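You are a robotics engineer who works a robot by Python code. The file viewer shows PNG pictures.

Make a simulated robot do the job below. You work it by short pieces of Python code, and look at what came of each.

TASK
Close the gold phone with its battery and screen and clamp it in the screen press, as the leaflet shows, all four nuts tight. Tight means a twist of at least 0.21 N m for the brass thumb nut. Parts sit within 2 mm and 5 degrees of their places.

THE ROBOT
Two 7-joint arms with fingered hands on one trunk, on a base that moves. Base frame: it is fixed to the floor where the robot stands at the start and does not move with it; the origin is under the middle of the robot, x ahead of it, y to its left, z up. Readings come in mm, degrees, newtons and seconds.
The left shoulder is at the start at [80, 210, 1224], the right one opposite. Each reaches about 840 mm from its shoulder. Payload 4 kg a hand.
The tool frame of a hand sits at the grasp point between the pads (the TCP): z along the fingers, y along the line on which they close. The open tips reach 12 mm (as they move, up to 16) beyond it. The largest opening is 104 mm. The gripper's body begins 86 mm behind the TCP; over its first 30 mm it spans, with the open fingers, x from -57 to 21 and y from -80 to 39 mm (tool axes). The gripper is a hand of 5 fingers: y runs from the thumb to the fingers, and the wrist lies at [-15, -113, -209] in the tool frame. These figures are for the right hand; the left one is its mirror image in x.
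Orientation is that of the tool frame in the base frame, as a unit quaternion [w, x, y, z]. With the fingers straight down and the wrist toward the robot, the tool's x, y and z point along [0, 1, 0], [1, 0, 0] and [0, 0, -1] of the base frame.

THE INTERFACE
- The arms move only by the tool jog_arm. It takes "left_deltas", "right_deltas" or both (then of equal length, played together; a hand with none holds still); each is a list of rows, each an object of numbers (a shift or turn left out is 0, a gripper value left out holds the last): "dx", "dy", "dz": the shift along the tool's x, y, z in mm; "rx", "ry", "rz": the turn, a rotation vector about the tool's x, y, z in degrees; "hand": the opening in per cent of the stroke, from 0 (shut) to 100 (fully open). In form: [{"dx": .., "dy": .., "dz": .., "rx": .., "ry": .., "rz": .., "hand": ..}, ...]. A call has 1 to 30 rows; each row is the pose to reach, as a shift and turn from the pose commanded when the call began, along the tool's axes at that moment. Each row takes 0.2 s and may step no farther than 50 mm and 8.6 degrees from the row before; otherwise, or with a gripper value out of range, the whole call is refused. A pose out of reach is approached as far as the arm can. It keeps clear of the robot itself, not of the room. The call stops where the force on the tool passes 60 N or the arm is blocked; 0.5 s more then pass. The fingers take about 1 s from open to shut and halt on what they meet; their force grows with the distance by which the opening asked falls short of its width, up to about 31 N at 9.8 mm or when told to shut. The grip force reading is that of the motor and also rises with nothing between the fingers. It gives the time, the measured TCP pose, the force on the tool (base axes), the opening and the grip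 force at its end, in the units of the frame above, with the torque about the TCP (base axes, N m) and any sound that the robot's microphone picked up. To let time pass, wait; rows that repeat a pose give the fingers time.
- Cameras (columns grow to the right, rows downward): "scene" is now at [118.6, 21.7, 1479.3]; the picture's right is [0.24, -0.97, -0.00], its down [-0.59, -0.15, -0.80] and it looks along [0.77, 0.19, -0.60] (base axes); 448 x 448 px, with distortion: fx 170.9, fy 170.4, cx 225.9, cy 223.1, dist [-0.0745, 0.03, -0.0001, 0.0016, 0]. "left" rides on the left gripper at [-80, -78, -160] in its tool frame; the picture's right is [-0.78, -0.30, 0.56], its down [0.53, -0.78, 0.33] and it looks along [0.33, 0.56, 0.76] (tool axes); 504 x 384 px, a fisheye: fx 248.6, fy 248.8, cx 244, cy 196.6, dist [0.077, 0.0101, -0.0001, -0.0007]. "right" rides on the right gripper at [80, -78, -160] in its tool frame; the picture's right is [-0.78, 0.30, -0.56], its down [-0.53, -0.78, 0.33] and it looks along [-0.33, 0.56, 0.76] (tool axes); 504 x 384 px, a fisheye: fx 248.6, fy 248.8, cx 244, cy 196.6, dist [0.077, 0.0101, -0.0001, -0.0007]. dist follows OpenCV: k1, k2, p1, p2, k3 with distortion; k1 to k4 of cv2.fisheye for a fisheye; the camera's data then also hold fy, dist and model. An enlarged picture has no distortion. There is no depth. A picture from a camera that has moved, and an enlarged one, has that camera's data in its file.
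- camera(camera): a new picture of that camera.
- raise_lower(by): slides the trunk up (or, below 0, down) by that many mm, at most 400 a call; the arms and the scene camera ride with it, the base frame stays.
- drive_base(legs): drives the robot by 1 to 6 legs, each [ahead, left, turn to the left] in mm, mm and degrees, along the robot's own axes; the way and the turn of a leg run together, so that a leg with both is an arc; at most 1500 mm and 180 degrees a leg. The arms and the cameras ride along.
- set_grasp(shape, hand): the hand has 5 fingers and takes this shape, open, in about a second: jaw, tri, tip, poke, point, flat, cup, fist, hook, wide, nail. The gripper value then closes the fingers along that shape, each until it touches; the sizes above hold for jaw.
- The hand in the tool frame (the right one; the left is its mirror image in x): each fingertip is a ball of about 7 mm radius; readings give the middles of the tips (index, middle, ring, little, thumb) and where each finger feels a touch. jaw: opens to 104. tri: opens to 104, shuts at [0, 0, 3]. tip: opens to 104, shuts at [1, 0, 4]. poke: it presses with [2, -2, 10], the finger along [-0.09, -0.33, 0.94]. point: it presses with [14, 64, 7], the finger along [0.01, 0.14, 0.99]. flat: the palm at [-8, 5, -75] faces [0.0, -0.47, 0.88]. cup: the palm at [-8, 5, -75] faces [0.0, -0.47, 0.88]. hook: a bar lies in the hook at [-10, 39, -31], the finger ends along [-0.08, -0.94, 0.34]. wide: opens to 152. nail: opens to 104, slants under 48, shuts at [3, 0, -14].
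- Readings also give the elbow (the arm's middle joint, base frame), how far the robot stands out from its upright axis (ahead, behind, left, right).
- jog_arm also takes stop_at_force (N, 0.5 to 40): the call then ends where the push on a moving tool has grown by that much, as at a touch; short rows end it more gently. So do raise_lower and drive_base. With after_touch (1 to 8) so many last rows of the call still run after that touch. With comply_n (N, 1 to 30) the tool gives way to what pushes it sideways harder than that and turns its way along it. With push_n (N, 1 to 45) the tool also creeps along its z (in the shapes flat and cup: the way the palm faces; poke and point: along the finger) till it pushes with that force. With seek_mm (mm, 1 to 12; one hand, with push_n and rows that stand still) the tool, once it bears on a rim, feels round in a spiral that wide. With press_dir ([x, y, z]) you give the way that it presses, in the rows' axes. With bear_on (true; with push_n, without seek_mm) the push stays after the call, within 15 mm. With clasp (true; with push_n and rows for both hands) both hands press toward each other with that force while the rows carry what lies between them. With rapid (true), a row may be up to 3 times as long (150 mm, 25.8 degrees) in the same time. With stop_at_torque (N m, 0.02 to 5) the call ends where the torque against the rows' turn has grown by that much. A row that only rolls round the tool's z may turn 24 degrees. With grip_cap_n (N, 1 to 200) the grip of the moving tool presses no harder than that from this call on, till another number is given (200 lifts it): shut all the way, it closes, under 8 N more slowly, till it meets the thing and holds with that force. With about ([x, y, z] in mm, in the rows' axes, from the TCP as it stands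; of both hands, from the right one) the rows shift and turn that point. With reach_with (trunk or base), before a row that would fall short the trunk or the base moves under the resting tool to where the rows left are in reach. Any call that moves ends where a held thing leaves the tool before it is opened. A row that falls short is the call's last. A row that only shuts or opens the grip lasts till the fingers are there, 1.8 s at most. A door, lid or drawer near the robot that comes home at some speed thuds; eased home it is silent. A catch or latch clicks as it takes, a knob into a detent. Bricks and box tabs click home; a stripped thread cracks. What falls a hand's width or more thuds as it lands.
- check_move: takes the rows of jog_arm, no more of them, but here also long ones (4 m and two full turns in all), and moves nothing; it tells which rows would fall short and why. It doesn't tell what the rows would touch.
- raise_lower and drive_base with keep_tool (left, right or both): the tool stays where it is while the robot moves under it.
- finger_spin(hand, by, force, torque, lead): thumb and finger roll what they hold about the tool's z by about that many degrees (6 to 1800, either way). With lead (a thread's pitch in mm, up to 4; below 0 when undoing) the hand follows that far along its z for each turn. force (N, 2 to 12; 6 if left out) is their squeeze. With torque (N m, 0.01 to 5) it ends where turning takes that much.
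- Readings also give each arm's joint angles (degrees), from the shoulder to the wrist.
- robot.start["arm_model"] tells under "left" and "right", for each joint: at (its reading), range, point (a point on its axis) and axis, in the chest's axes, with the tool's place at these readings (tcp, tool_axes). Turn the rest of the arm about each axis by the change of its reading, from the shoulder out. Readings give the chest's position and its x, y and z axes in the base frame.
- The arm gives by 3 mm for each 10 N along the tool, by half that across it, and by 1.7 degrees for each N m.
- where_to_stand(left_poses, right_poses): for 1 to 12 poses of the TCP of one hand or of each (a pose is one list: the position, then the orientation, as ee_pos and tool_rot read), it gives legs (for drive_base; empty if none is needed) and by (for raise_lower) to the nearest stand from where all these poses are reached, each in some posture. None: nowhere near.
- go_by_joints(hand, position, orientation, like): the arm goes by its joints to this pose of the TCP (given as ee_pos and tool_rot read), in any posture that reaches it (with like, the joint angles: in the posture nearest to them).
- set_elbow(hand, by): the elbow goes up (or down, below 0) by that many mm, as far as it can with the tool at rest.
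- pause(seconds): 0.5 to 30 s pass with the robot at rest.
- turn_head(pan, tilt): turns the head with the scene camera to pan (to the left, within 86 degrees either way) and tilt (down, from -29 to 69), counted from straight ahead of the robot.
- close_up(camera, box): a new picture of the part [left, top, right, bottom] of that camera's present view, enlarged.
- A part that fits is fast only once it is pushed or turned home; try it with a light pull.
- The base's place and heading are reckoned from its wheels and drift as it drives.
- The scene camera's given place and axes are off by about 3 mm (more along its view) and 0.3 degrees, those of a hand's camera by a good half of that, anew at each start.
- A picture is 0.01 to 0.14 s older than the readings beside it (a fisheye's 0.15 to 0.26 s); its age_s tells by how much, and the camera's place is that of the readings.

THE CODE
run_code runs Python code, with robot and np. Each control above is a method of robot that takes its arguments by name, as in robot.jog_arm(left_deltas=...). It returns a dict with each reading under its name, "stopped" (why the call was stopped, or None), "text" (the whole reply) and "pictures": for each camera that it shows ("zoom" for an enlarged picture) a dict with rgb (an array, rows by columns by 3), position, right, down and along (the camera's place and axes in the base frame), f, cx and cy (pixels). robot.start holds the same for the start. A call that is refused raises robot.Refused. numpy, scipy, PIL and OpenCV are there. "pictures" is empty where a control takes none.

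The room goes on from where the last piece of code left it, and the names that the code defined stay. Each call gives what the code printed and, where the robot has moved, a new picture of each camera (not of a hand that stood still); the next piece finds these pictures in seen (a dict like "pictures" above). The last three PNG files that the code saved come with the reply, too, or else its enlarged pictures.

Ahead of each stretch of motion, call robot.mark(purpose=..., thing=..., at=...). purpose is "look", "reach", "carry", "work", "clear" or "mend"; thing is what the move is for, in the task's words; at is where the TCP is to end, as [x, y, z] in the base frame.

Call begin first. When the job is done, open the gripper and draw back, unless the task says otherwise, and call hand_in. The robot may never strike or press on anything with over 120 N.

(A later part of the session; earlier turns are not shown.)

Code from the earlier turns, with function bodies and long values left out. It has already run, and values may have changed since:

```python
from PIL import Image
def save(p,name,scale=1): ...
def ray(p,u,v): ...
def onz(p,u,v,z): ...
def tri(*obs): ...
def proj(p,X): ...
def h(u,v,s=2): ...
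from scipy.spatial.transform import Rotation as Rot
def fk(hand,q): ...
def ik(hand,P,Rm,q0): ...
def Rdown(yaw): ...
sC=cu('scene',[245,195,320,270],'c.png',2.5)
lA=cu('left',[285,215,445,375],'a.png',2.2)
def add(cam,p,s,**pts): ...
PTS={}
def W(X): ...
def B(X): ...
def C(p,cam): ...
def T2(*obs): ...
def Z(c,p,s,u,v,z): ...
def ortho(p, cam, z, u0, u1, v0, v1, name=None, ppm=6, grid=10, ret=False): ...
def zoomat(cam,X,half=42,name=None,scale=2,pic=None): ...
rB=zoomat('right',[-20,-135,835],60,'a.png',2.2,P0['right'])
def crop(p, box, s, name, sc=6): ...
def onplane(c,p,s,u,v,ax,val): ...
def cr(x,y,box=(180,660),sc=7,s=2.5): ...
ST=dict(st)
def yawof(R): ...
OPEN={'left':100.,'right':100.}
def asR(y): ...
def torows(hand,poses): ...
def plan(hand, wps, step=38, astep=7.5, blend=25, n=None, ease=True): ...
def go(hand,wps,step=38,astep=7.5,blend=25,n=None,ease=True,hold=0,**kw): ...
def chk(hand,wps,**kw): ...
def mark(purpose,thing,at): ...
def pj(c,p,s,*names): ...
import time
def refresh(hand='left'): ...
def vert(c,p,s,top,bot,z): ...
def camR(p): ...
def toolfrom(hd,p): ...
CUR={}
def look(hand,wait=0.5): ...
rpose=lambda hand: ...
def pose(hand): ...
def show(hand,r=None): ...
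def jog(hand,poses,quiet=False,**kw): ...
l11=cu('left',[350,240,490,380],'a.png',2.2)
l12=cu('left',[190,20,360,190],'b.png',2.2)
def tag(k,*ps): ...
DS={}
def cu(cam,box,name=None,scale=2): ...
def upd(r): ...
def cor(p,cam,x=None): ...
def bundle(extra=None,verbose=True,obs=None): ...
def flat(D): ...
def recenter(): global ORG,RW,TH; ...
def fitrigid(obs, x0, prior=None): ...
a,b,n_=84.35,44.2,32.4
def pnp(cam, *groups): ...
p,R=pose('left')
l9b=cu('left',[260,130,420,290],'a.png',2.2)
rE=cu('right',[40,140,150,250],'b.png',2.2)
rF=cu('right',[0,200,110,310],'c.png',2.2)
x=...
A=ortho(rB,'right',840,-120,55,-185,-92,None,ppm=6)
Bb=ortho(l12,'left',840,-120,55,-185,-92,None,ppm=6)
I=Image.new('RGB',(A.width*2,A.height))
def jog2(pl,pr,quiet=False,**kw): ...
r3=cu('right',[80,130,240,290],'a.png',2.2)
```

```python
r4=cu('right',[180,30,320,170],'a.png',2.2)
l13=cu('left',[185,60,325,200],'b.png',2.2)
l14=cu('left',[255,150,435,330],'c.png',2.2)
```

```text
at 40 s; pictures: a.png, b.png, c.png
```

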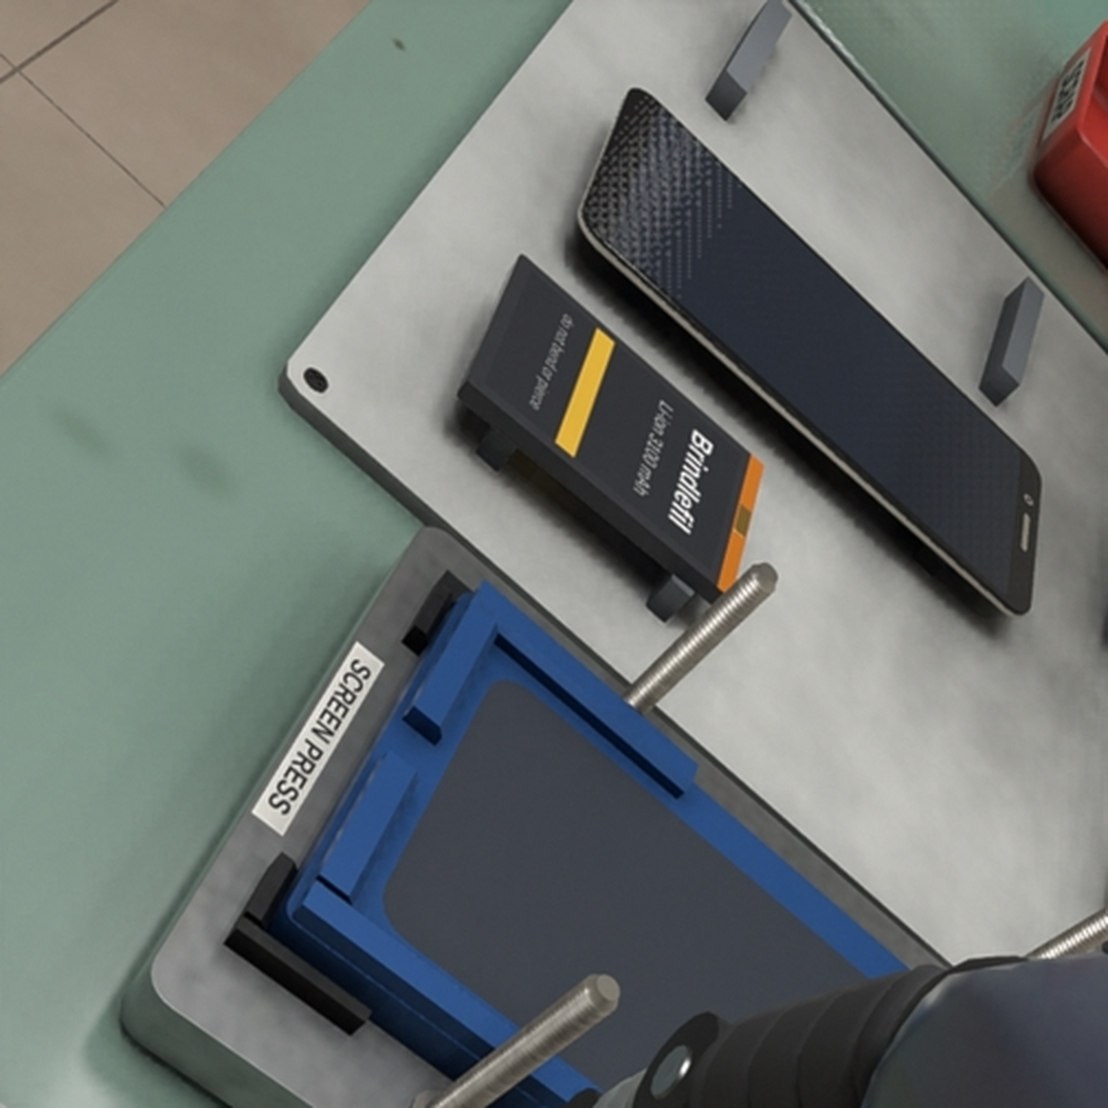

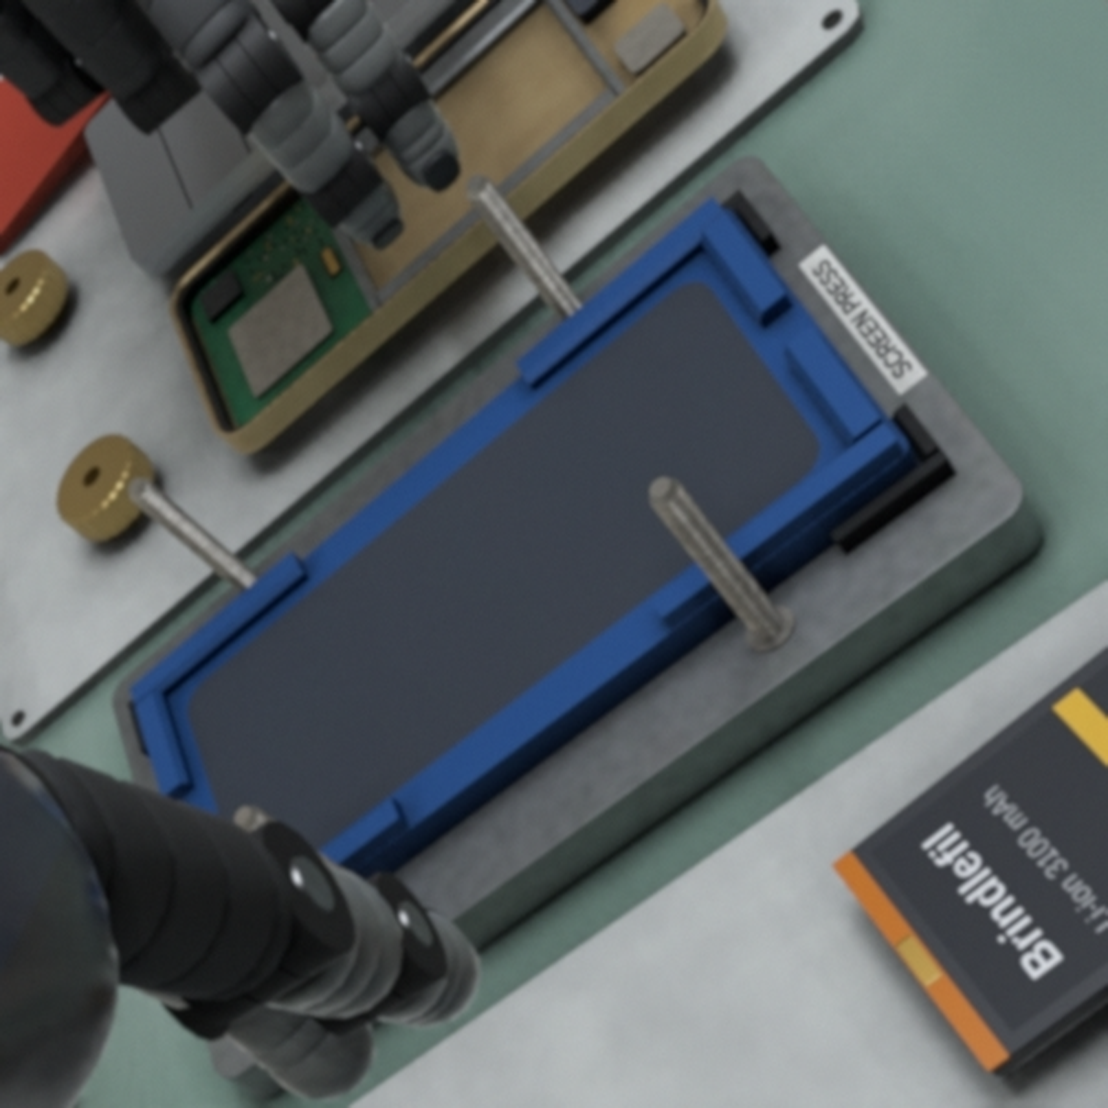

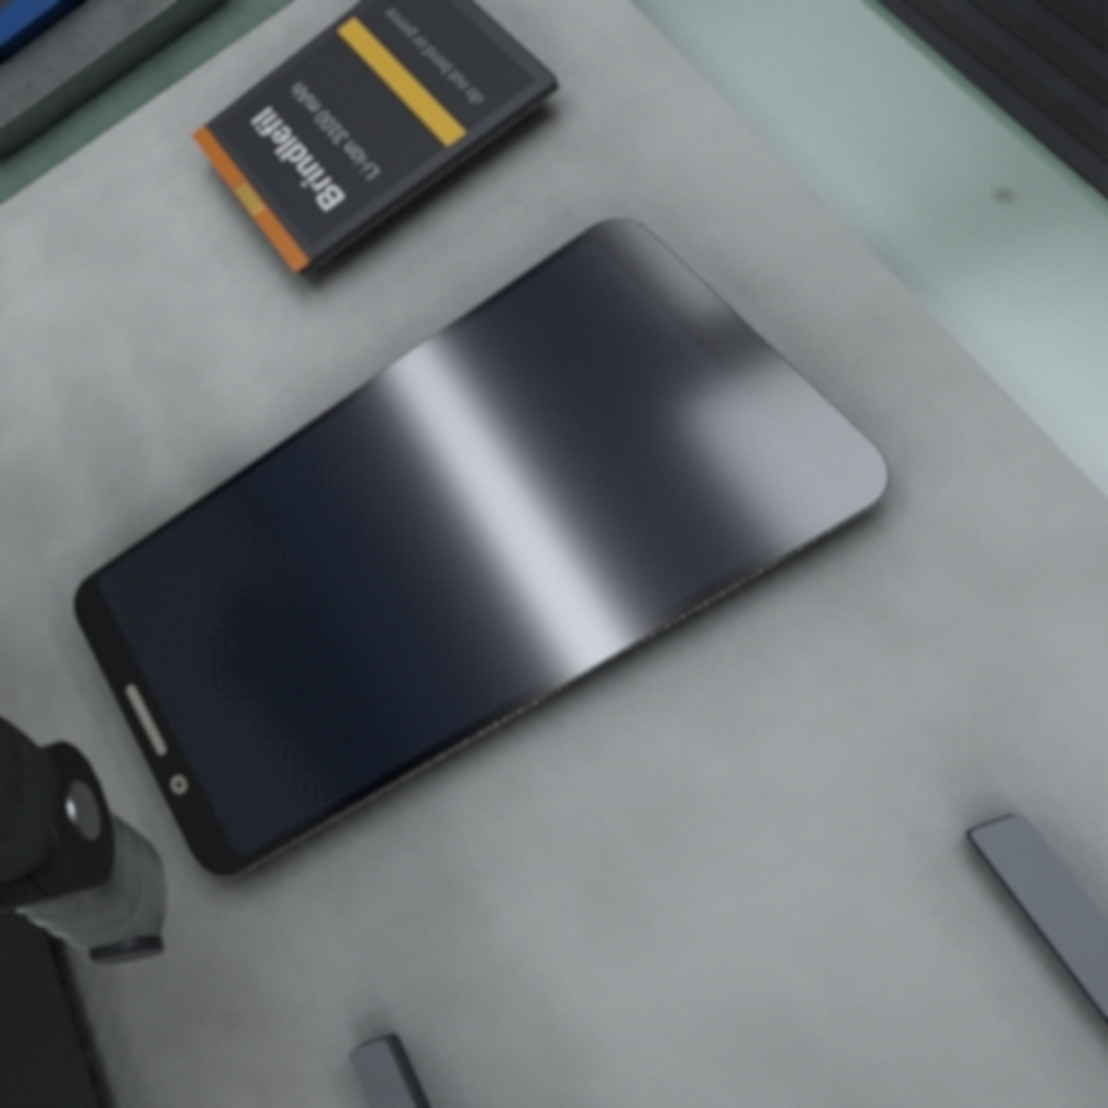

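```python
add('right',r3,2.2,RFL=(525,232),pl1=(361,993),pl2=(541,1071),cA=(676,437),cB=(544,519),cS=(532,666),rib=(598,782))
add('right',r4,2.2,LFR=(316,379),tFL=(764,574),tFR=(603,990),lab1=(282,835),lab2=(252,813),lab3=(384,663),lab4=(357,642),sp2=(399,44),bcon=(743,521),scam=(1028,498),baFL=(522,255),baBL=(763,464),yFL=(598,328),yBL=(614,341),yFR=(555,441),yBR=(573,457),gFR=(225,935),sspk=(1025,531))
add('left',l13,2.2,RFL=(832,19),RBL=(17,719),tFL=(663,489),tFR=(478,187),tBR=(139,490),n1=(91,476),n2=(12,286),lab1=(798,263),lab2=(820,244),lab3=(903,397),lab4=(927,375),bcon=(918,960),baBR=(834,864),baBL=(992,1072),pcon=(331,262),cA=(650,37),cH=(280,328),cC=(220,293),yFR=(1075,687),yBR=(1052,707))
add('left',l14,2.2,scam=(178,784),sspk=(146,719),sp2=(1004,195),yFL=(466,133),yBL=(449,147))
add('left',l11,2.2,yFL=(728,880),yBL=(689,892),yFR=(419,500),yBR=(388,514))
add('left',l12,2.2,cA=(704,725),cB=(697,637),cS=(625,617))
add('right',rB,2.2,cA=(290,857),cB=(369,958),cS=(502,932),cH=(733,294),cC=(893,315),rib=(607,867))
add('scene',sC,2.5,cH=(243,509),cC=(345,480),cA=(237,858),cB=(317,891),cS=(382,861))
add('left',lA,2.2,sspk=(488,203))
t0=time.time(); bundle(extra=flat); print(time.time()-t0)
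CURK=dict(CUR); recenter(); look('left',0); look('right',0)
for n in ('tBL','tFR','bBL','LFL','RFL','cA','cB','cS','cH','cC','pcon','rib','yFL','yBL','yFR','yBR','baBL','baBR','baFL','baFR','bcon','scam','sspk'): print(n,W(PTS[n]),end='; ')
A=ortho(rB,'right',841.3,-120,55,-185,-92,None,ppm=6); Bb=ortho(r3,'right',841.3,-120,55,-185,-92,None,ppm=6)
I=Image.new('RGB',(A.width*2,A.height)); I.paste(A,(0,0)); I.paste(Bb,(A.width,0)); I.save('a.png')
```

```text
scene [ 1.75 -1.51  3.18 -0.01  0.01  0.3 ]
left [-0.87  0.    1.55  0.07  0.09 -0.15]
right [-1.07 -0.15  2.67 -0.18 -0.05 -0.  ]
  ('left', 0) [ 0.01  0.68 -0.01 -0.05 -0.02 -0.02]
  ('left', 1) [ 0.05  0.62  0.63 -0.06  0.07  0.09]
  ('left', 2) [-0.19  0.02 -0.07 -0.   -0.01 -0.02]
  ('left', 3) [ 0.88 -0.42 -0.02  0.08  0.03 -0.  ]
  ('left', 9) [-0.85 -0.99 -0.37  0.06 -0.05 -0.06]
  ('right', 0) [-0.39 -0.17 -0.33  0.01 -0.02  0.06]
  ('right', 3) [ 0.48 -0.47 -0.24 -0.01  0.06  0.01]
  ('right', 9) [-0.2   0.68  0.89 -0.03 -0.04 -0.08]
  ('scene', 0) [-0.16 -0.15  0.02 -0.01  0.01  0.03]
  ('scene', 2) [ 0.06  0.1  -0.03  0.    0.01  0.01]
  ('scene', 3) [ 0.17 -0.01  0.07  0.   -0.01 -0.02]
rms 0.3 [('scene', 0, 'bBL', 0.73), ('scene', 0, 'bFL', 0.77), ('scene', 0, 'bFR', 1.21), ('scene', 0, 'b1R', 1.08), ('right', 0, 'b1R', 0.67), ('left', 0, 'b2R', 0.69), ('scene', 0, 'b2R', 0.99), ('scene', 0, 'b1L', 0.6), ('scene', 0, 'baFR', 0.83), ('left', 3, 'bBL', 0.57), ('scene', 3, 'tFL', 0.58), ('scene', 3, 'hFR', 0.71), ('scene', 3, 'hnR', 0.7), ('scene', 2, 'b2R', 1.1), ('scene', 2, 'b1L', 0.7), ('right', 0, 'cS', 0.56)]
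2.702028512954712
left by camera [ 11.48 213.57 932.77] yaw -90.11 [-0.26  0.05]
right by camera [ -33.78 -139.04  877.38] yaw 89.94 [ 0.15 -0.17]
tBL [ 48.07  52.97 879.49]; tFR [-48.06 -53.04 879.42]; bBL [ 47.8   52.92 835.11]; LFL [-128.16  385.52  825.61]; RFL [-128.59  -94.45  825.48]; cA [ -95.32 -117.04  838.13]; cB [-104.4  -137.54  838.42]; cS [ -95.52 -155.37  838.72]; cH [  15.75 -128.16  839.54]; cC [  26.89 -159.51  839.77]; pcon [  -3.63 -137.65  837.89]; rib [ -81.46 -165.17  839.85]; yFL [-88.78 150.62 838.55]; yBL [-84.25 151.26 838.5 ]; yFR [-84.64 106.54 838.87]; yBR [-79.86 107.11 838.63]; baBL [-41.29 158.35 838.4 ]; baBR [-36.43 108.26 838.3 ]; baFL [-110.1   150.95  838.29]; baFR [-105.35  101.82  837.36]; bcon [-40.53 134.24 838.59]; scam [ 35.12 247.54 837.1 ]; sspk [ 36.6  232.81 836.86];
at 40 s; pictures: a.png
```

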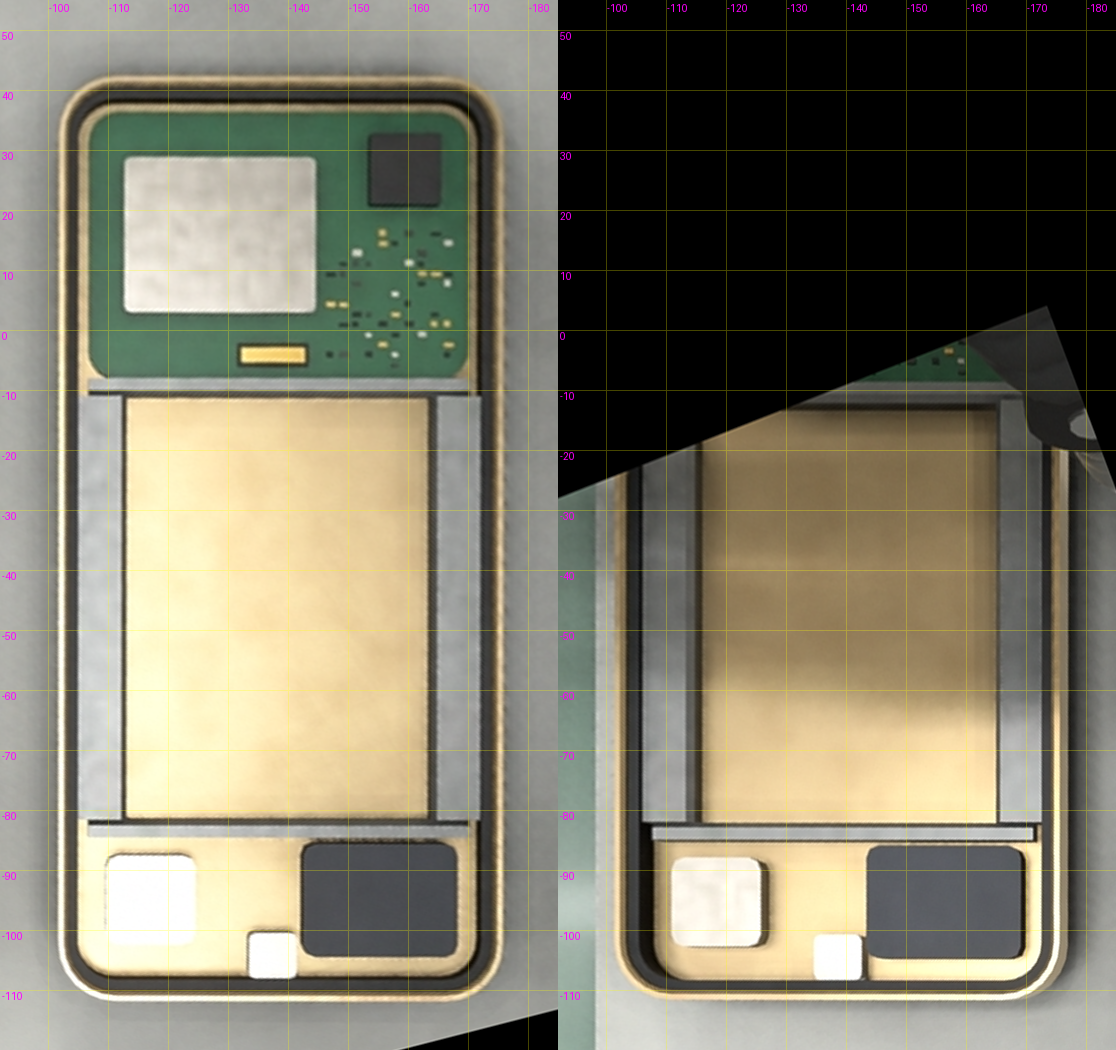

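```python
def est(hand,p):
    CUR[hand]=toolfrom(hand,cor(p,hand,DS.get((hand,p['shot']),np.zeros(6)))); print(hand,'est',CUR[hand][0],'yaw %.2f'%yawof(CUR[hand][1])); return CUR[hand]
PH0=np.array([-34.6,-138.65,841.6])
PHM={n:W(PTS[n])-PH0 for n in ('cA','cB','cS','cH','cC','pcon')}
est('right',r3)
mark('reach','gold phone',[-34.6,-138.65,841.7])
r=go('right',[([-34.6,-138.65,862],90,79),([-34.6,-138.65,841.7],90,79)],step=13)
look('right')
```

```text
right est [ -33.29 -139.25  876.3 ] yaw 90.00
right read [ -33.21 -139.34  842.2 ] yaw 90.03 [-0.02 -0.11] gap 83.6 grip 0.0 F [-0.73  0.33  0.3 ] T [0.01 0.03 0.03] t 40.9
   right_fingertips: [[9.8, 48.1, 4.0], [-8.5, 48.1, 4.0], [-25.4, -7.0, -55.1], [-36.0, -7.8, -60.6], [-0.2, -49.8, 2.6]]
right by camera [ -35.89 -139.23  842.45] yaw 89.94 [ 0.08 -0.19]
at 41 s; pictures: scene, right
```

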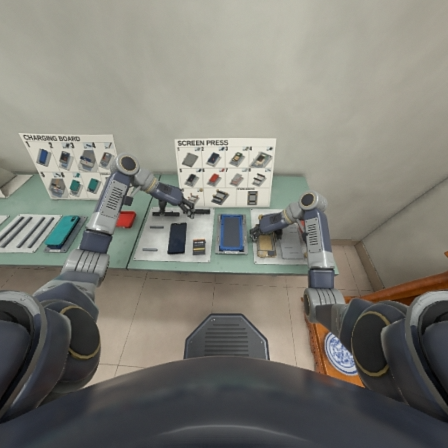

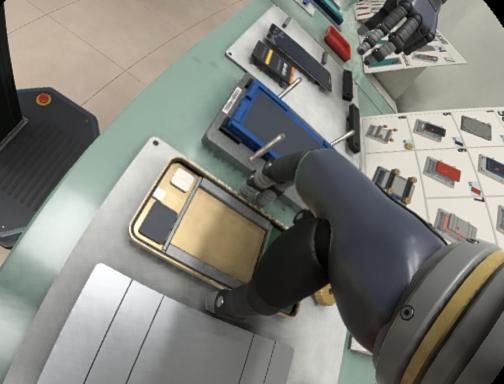

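```python
p,R=pose('right')
r=jog('right',[(p+[0,0,-0.8],R,0)],grip_cap_n=15)
if 70<ST['right_finger_gap']<77:
    mark('carry','gold phone',[-0.5,0.5,868])
    CUR['right']=(np.array([-34.6,-138.9,841.5]),R)
    r=go('right',[([-34.6,-138.9,858],90),([-30,-135,902],90),([-0.5,0,902],90),([-0.5,0.3,866],90)],blend=18,step=24)
    look('right')
    r5=cu('right',[90,120,250,280],'a.png',2.2)
    l15=cu('left',[185,60,325,200],'b.png',2.2)
    sF=cu('scene',[195,195,270,270],'c.png',2.5)
```

```text
right read [ -33.61 -138.28  841.7 ] yaw 90.03 [-0.02 -0.11] gap 70.8 grip 15.3 F [ 0.38 -0.61 -0.1 ] T [-0.01 -0.03  0.  ] t 42.0
   right_fingertips: [[8.7, 43.0, 3.5], [-8.8, 42.2, 3.9], [-24.5, -7.0, -56.6], [-36.2, -7.8, -62.5], [0.1, -42.7, 3.1]]
   right_touch: [[9.7, 37.2, 3.6], [-9.1, 37.2, 4.3], -, -, [0.5, -36.4, 2.8]]
right read [ -0.05   0.02 863.7 ] yaw 90.03 [-0.04  0.36] gap 69.5 grip 15.1 F [-0.52  0.56 -1.4 ] T [ 0.01 -0.04 -0.01] t 44.6
   right_fingertips: [[8.0, 41.0, 4.0], [-9.4, 40.9, 4.2], [-24.1, -5.2, -64.9], [-36.9, -4.9, -70.8], [0.1, -41.9, 2.3]]
   right_touch: [[8.1, 37.2, 3.7], [-9.0, 36.2, 3.8], -, -, [0.3, -36.8, 2.6]]
right by camera [ -1.66  -1.29 863.51] yaw 90.04 [0.  0.3]
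at 45 s; pictures: scene, right, a.png, b.png, c.png
```

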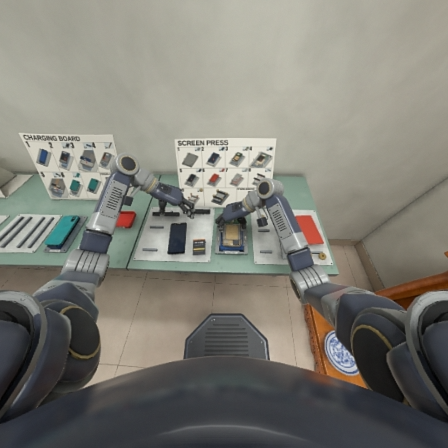

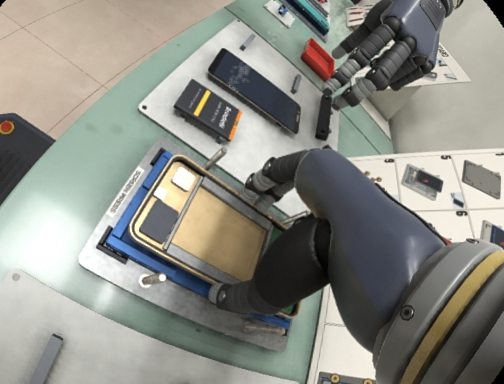

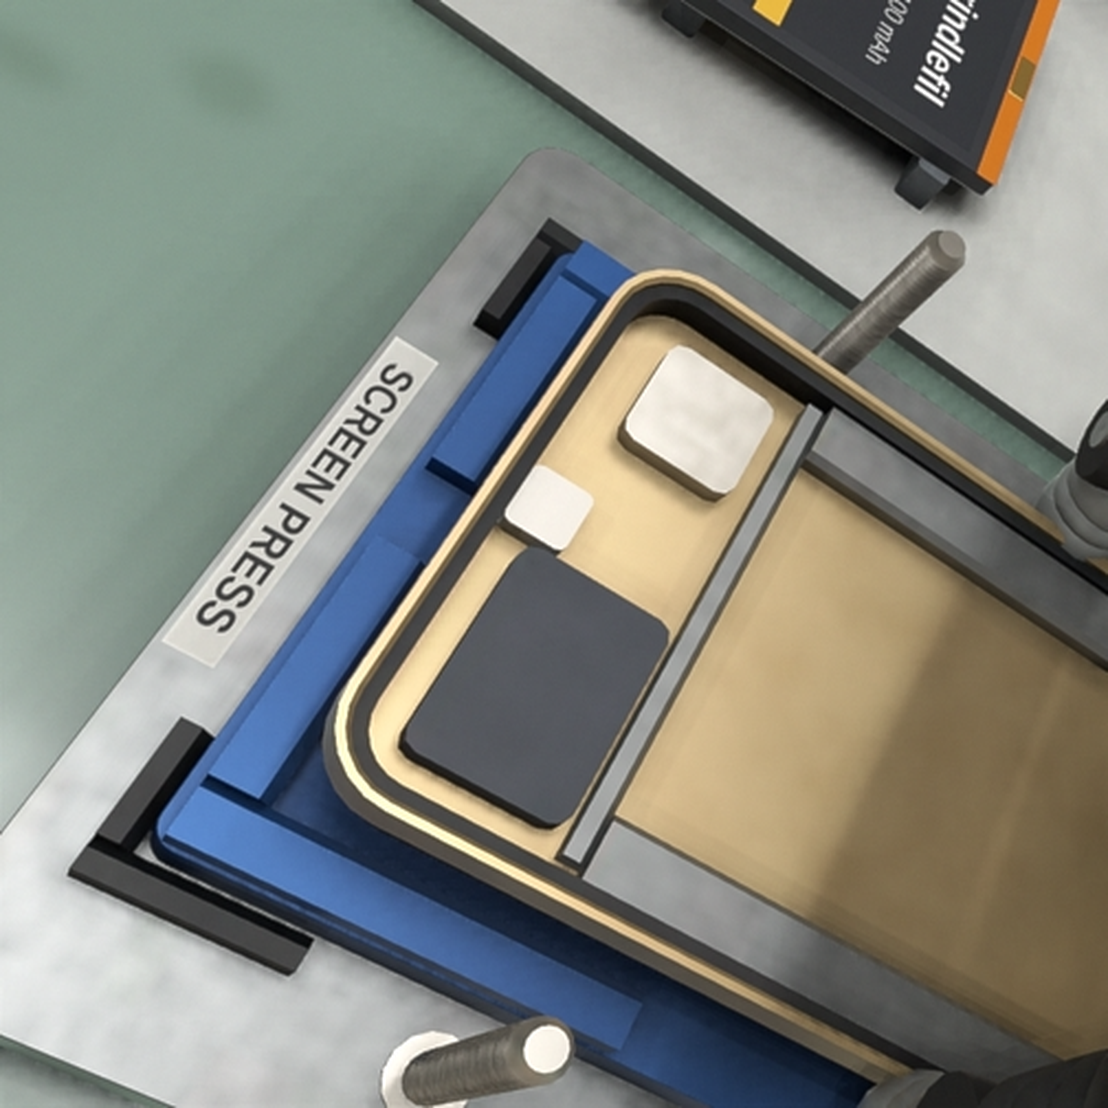

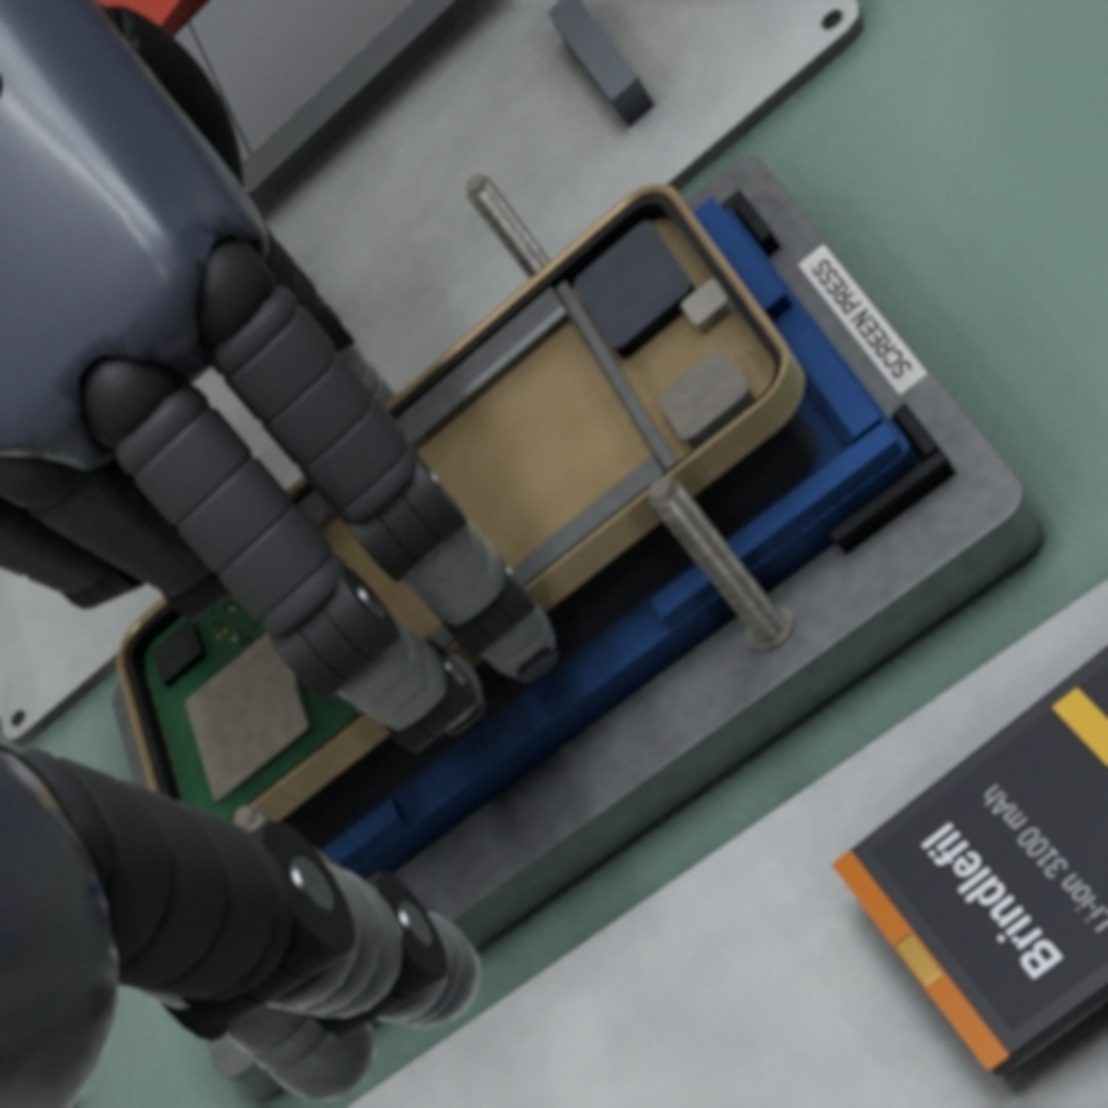

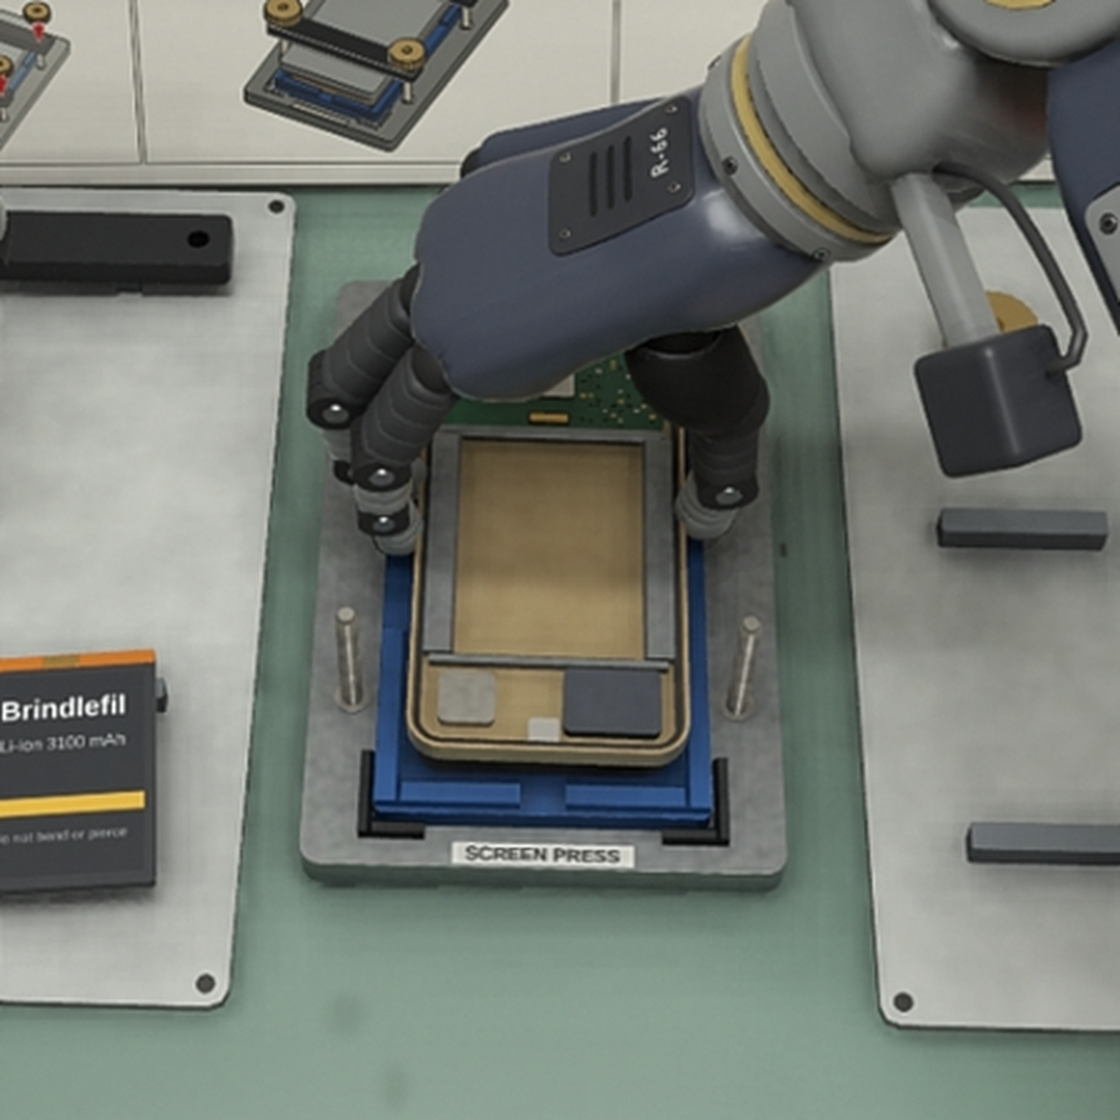

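```python
def same(p,ref):
    for k in ('position','right','down','along','shot'): p[k]=ref[k]
same(l15,l13)
pnp('right',(r5,2.2,dict(tFL=(947,247),tFR=(547,1047),lab1=(211,667),lab2=(163,641),lab3=(437,362),lab4=(397,336),gFR=(67,875),gFL=(550,218),bcon=(1021,77),yBR=(779,27))))
pnp('scene',(sF,2.5,dict(LBR=(276,206),LFR=(205,984),RFL=(903,1002),tFL=(346,613),tFR=(751,623),gFL=(359,833),gFR=(728,843),bcon=(62,660))))
xm=fitrigid([('right',r5,2.2,(584,238),(-a,b,0)),('right',r5,2.2,(164,835),(-a,-b,0)),('right',r5,2.2,(621,1050),(-n_,-b,0)),('left',l13,2.2,(712,197),(-a,-b,0)),('left',l13,2.2,(517,361),(-n_,-b,0)),('left',l13,2.2,(291,553),(n_,-b,0)),('left',l13,2.2,(128,692),(a,-b,0)),('right',r4,2.2,(483,580),(-a,b,0)),('right',r4,2.2,(697,766),(-n_,b,0))],[0,0,847.3,0,0,0],[9,9,9,.1,.1,9])
xp=fitrigid([('right',r5,2.2,(699,420),PHM['cA']),('right',r5,2.2,(548,507),PHM['cB']),('right',r5,2.2,(538,683),PHM['cS']),
('left',l15,2.2,(705,395),PHM['cA']),('left',l15,2.2,(704,301),PHM['cB']),('left',l15,2.2,(632,282),PHM['cS']),('left',l15,2.2,(177,648),PHM['cC']),('left',l15,2.2,(247,719),PHM['cH']),
('scene',sF,2.5,(467,696),PHM['cA']),('scene',sF,2.5,(543,728),PHM['cB']),('scene',sF,2.5,(612,700),PHM['cS']),('scene',sF,2.5,(548,418),PHM['pcon'])],[0,0,864,0,0,0])
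est('right',r5)
```

```text
Traceback (most recent call last):
  File "code43", line 5, in <module>
    pnp('right',(r5,2.2,dict(tFL=(947,247),tFR=(547,1047),lab1=(211,667),lab2=(163,641),lab3=(437,362),lab4=(397,336),gFR=(67,875),gFL=(550,218),bcon=(1021,77),yBR=(779,27))))
    ~~~^^^^^^^^^^^^^^^^^^^^^^^^^^^^^^^^^^^^^^^^^^^^^^^^^^^^^^^^^^^^^^^^^^^^^^^^^^^^^^^^^^^^^^^^^^^^^^^^^^^^^^^^^^^^^^^^^^^^^^^^^^^^^^^^^^^^^^^^^^^^^^^^^^^^^^^^^^^^^^^^^^^^^^^^
  File "code30", line 8, in pnp
    it.append((o,camR(p),dl/np.linalg.norm(dl),PTS[n] if isinstance(n,str) else B(n)))
                                               ~~~^^^
KeyError: 'gFR'
at 45 s; pictures: none, as the robot has not moved
```

```python
g=W(PTS['gFL']); print(g); PTS['gFR']=B([g[0],-g[1],g[2]])
pnp('right',(r5,2.2,dict(tFL=(947,247),tFR=(547,1047),lab1=(211,667),lab2=(163,641),lab3=(437,362),lab4=(397,336),gFR=(67,875),gFL=(550,218),bcon=(1021,77),yBR=(779,27))))
pnp('scene',(sF,2.5,dict(LBR=(276,206),LFR=(205,984),RFL=(903,1002),tFL=(346,613),tFR=(751,623),gFL=(359,833),gFR=(728,843),bcon=(62,660))))
xm=fitrigid([('right',r5,2.2,(584,238),(-a,b,0)),('right',r5,2.2,(164,835),(-a,-b,0)),('right',r5,2.2,(621,1050),(-n_,-b,0)),('left',l13,2.2,(712,197),(-a,-b,0)),('left',l13,2.2,(517,361),(-n_,-b,0)),('left',l13,2.2,(291,553),(n_,-b,0)),('left',l13,2.2,(128,692),(a,-b,0)),('right',r4,2.2,(483,580),(-a,b,0)),('right',r4,2.2,(697,766),(-n_,b,0))],[0,0,847.3,0,0,0],[9,9,9,.1,.1,9])
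xp=fitrigid([('right',r5,2.2,(699,420),PHM['cA']),('right',r5,2.2,(548,507),PHM['cB']),('right',r5,2.2,(538,683),PHM['cS']),
('left',l15,2.2,(705,395),PHM['cA']),('left',l15,2.2,(704,301),PHM['cB']),('left',l15,2.2,(632,282),PHM['cS']),('left',l15,2.2,(177,648),PHM['cC']),('left',l15,2.2,(247,719),PHM['cH']),
('scene',sF,2.5,(467,696),PHM['cA']),('scene',sF,2.5,(543,728),PHM['cB']),('scene',sF,2.5,(612,700),PHM['cS']),('scene',sF,2.5,(548,418),PHM['pcon'])],[0,0,864,0,0,0])
est('right',r5)
```

```text
[-90.26  49.28 837.23]
right pnp [ 1.41 -0.76 -0.88  0.04  0.08  0.04] res [0.42 0.33 0.12 0.22 0.28 0.03 0.4  1.76 0.2  0.32]
scene pnp [-0.09  0.01  0.19 -0.01 -0.   -0.01] res [0.15 0.39 0.38 0.53 0.37 0.3  0.33 0.28]

pose [ -0.46   0.64 847.25   0.01  -0.02   0.31] res [0.36 0.31 0.31 0.18 0.71 0.34 0.67 0.12 0.17]

pose [ -1.46  -0.77 865.29  -0.61   0.83  -0.21] res [0.24 0.2  0.6  0.13 0.03 0.12 0.55 0.91 0.19 0.25 0.19 0.38]
right est [ -1.14  -0.57 865.39] yaw 90.01
at 45 s; pictures: none, as the robot has not moved
```

```python
def rot(R,roll=0,pitch=0,yaw=0): return Rot.from_euler('xyz',[roll,pitch,yaw],degrees=True).as_matrix()@R
p,R=pose('right')
r=go('right',[(p+[1.0,1.4,-8],rot(R,0.3,-0.5,0.3))],n=3)
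look('right')
r5=cu('right',[90,120,250,280],'a.png',2.2)
l15=cu('left',[185,60,325,200],'b.png',2.2)
```

```text
right read [  1.5    3.71 856.9 ] yaw 90.50 [0.54 0.35] gap 69.5 grip 14.8 F [ 1.14 -0.4  -0.6 ] T [ 0.04 -0.02  0.02] t 45.5
   right_fingertips: [[8.0, 41.0, 4.0], [-9.4, 40.9, 4.2], [-24.1, -5.2, -64.9], [-36.9, -4.9, -70.8], [0.1, -41.9, 2.3]]
   right_touch: [[8.3, 36.9, 3.6], [-9.1, 36.6, 3.9], -, -, [0.1, -36.8, 2.6]]
right by camera [  0.01   2.44 857.41] yaw 90.53 [0.45 0.27]
at 46 s; pictures: scene, right, a.png, b.png
```

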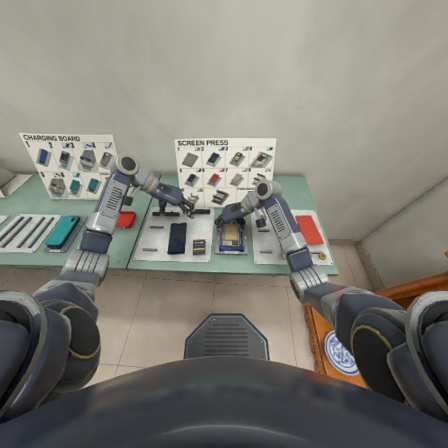

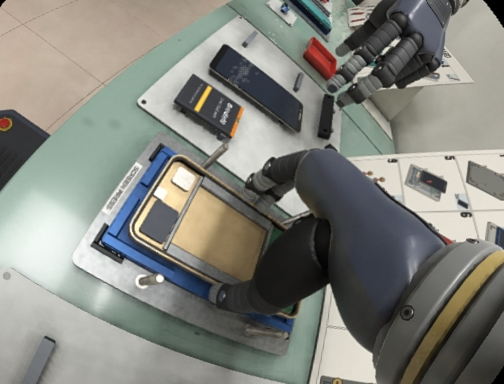

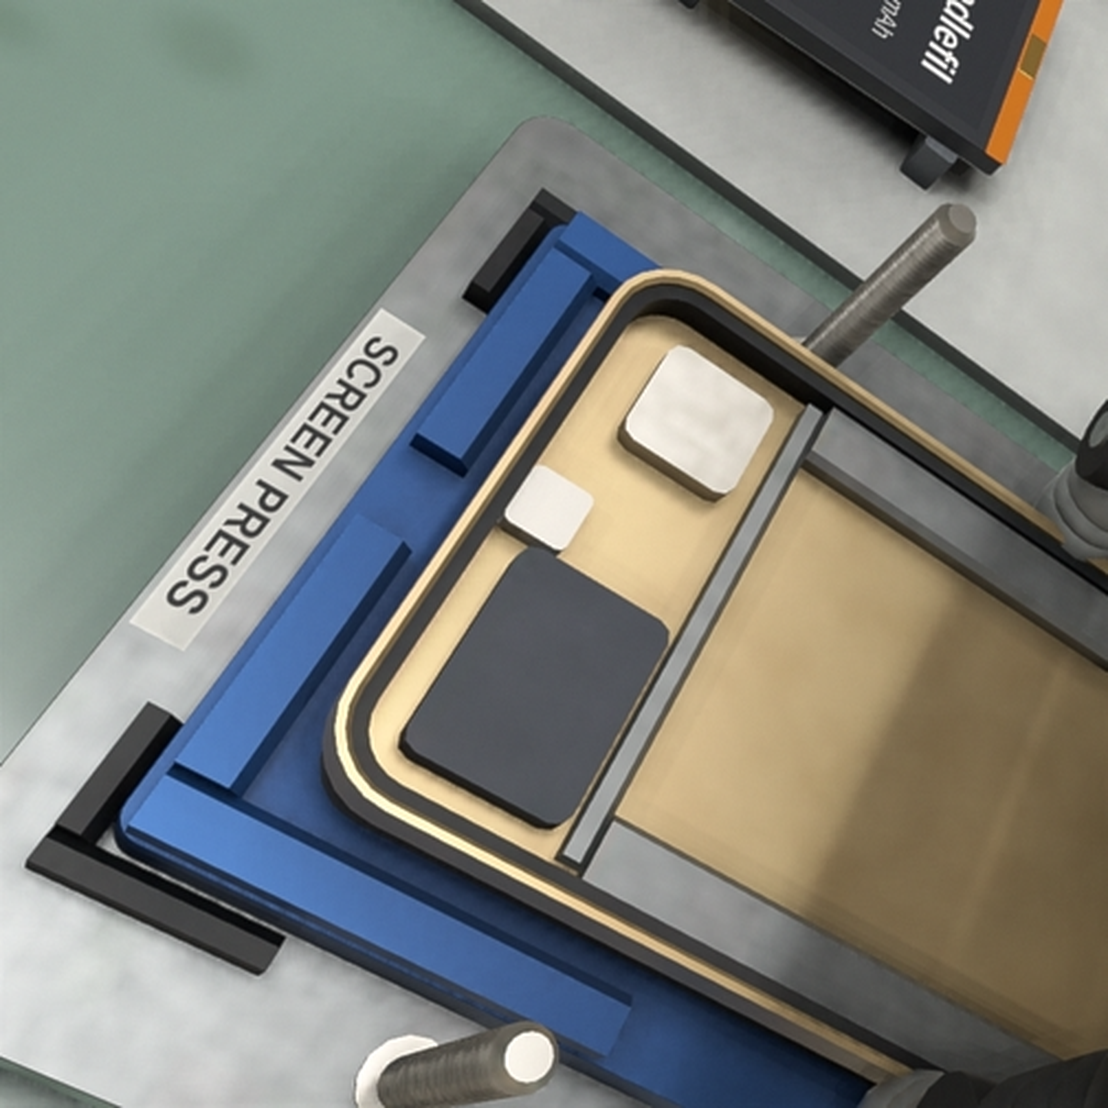

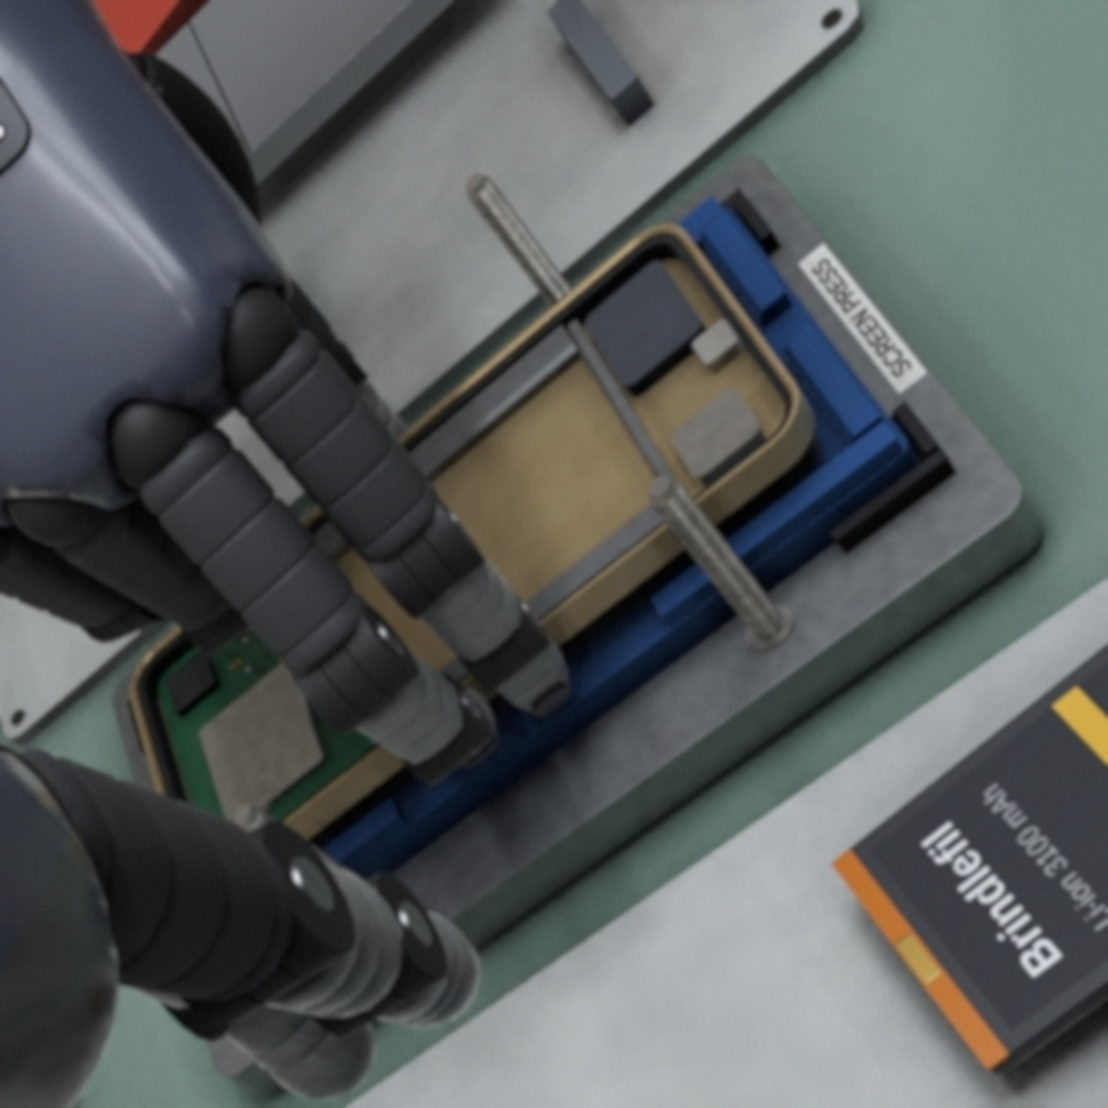

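```python
same(l15,l13)
pnp('right',(r5,2.2,dict(tFL=(958,221),tFR=(529,1057),lab1=(183,651),lab2=(130,622),lab3=(425,336),lab4=(381,308),gFR=(25,864),gFL=(542,188),bcon=(1032,57))))
xm=fitrigid([('right',r5,2.2,(578,211),(-a,b,0)),('right',r5,2.2,(126,826),(-a,-b,0)),('right',r5,2.2,(608,1056),(-n_,-b,0)),('left',l13,2.2,(712,197),(-a,-b,0)),('left',l13,2.2,(517,361),(-n_,-b,0)),('left',l13,2.2,(291,553),(n_,-b,0)),('left',l13,2.2,(128,692),(a,-b,0))],[0,0,847.3,0,0,0],[9,9,9,.1,.1,9])
xp=fitrigid([('right',r5,2.2,(699,420),PHM['cA']),('right',r5,2.2,(548,507),PHM['cB']),('right',r5,2.2,(538,683),PHM['cS']),
('left',l15,2.2,(715,435),PHM['cA']),('left',l15,2.2,(714,341),PHM['cB']),('left',l15,2.2,(643,322),PHM['cS']),('left',l15,2.2,(191,679),PHM['cC']),('left',l15,2.2,(261,750),PHM['cH'])],[0,0,858,0,0,0])
est('right',r5); print(ST['right_joint angles'])
```

```text
right pnp [ 1.23  0.5  -0.36 -0.01  0.12  0.02] res [0.29 0.29 0.15 0.17 0.3  0.17 0.19 1.73 0.17]

pose [ -0.54   0.7  847.29   0.01  -0.05   0.4 ] res [0.28 0.3  0.25 0.22 0.69 0.34 0.62]

pose [  1.12   1.73 858.47  -0.52   0.45   0.11] res [0.22 0.23 0.49 0.22 0.11 0.06 0.46 0.9 ]
right est [  1.43   2.3  858.42] yaw 90.46
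[5.9, 34.9, -25.1, 74.1, 49.1, -90.4, -64.8]
at 46 s; pictures: none, as the robot has not moved
```

```python
p,R=pose('right')
r=go('right',[(p+[-1.2,-0.8,-1.2],R),(p+[-1.2,-0.8,-7],R)],n=6,ease=False,blend=0.5,stop_at_force=3)
look('right')
r5=cu('right',[90,120,250,280],'a.png',2.2)
l15=cu('left',[185,60,325,200],'b.png',2.2)
```

```text
right read [  0.67   2.11 852.8 ] yaw 90.50 [0.57 0.47] gap 69.5 grip 14.8 F [-0.11  0.49 -0.4 ] T [0.02 0.01 0.03] t 47.3
   right_fingertips: [[8.0, 41.0, 4.0], [-9.4, 40.9, 4.2], [-24.1, -5.2, -64.9], [-36.9, -4.9, -70.8], [0.6, -42.5, 3.3]]
   right_touch: [[7.6, 35.8, 4.0], [-8.7, 36.0, 4.1], -, -, [-0.2, -38.3, 3.8]]
   stopped in row 6 (right hand): the force on the tool changed by as much as was asked; the commanded pose now lies on the row's line, as far along as the tool got
right by camera [ -0.67   2.28 852.54] yaw 90.46 [0.42 0.26]
at 47 s; pictures: scene, right, a.png, b.png
```

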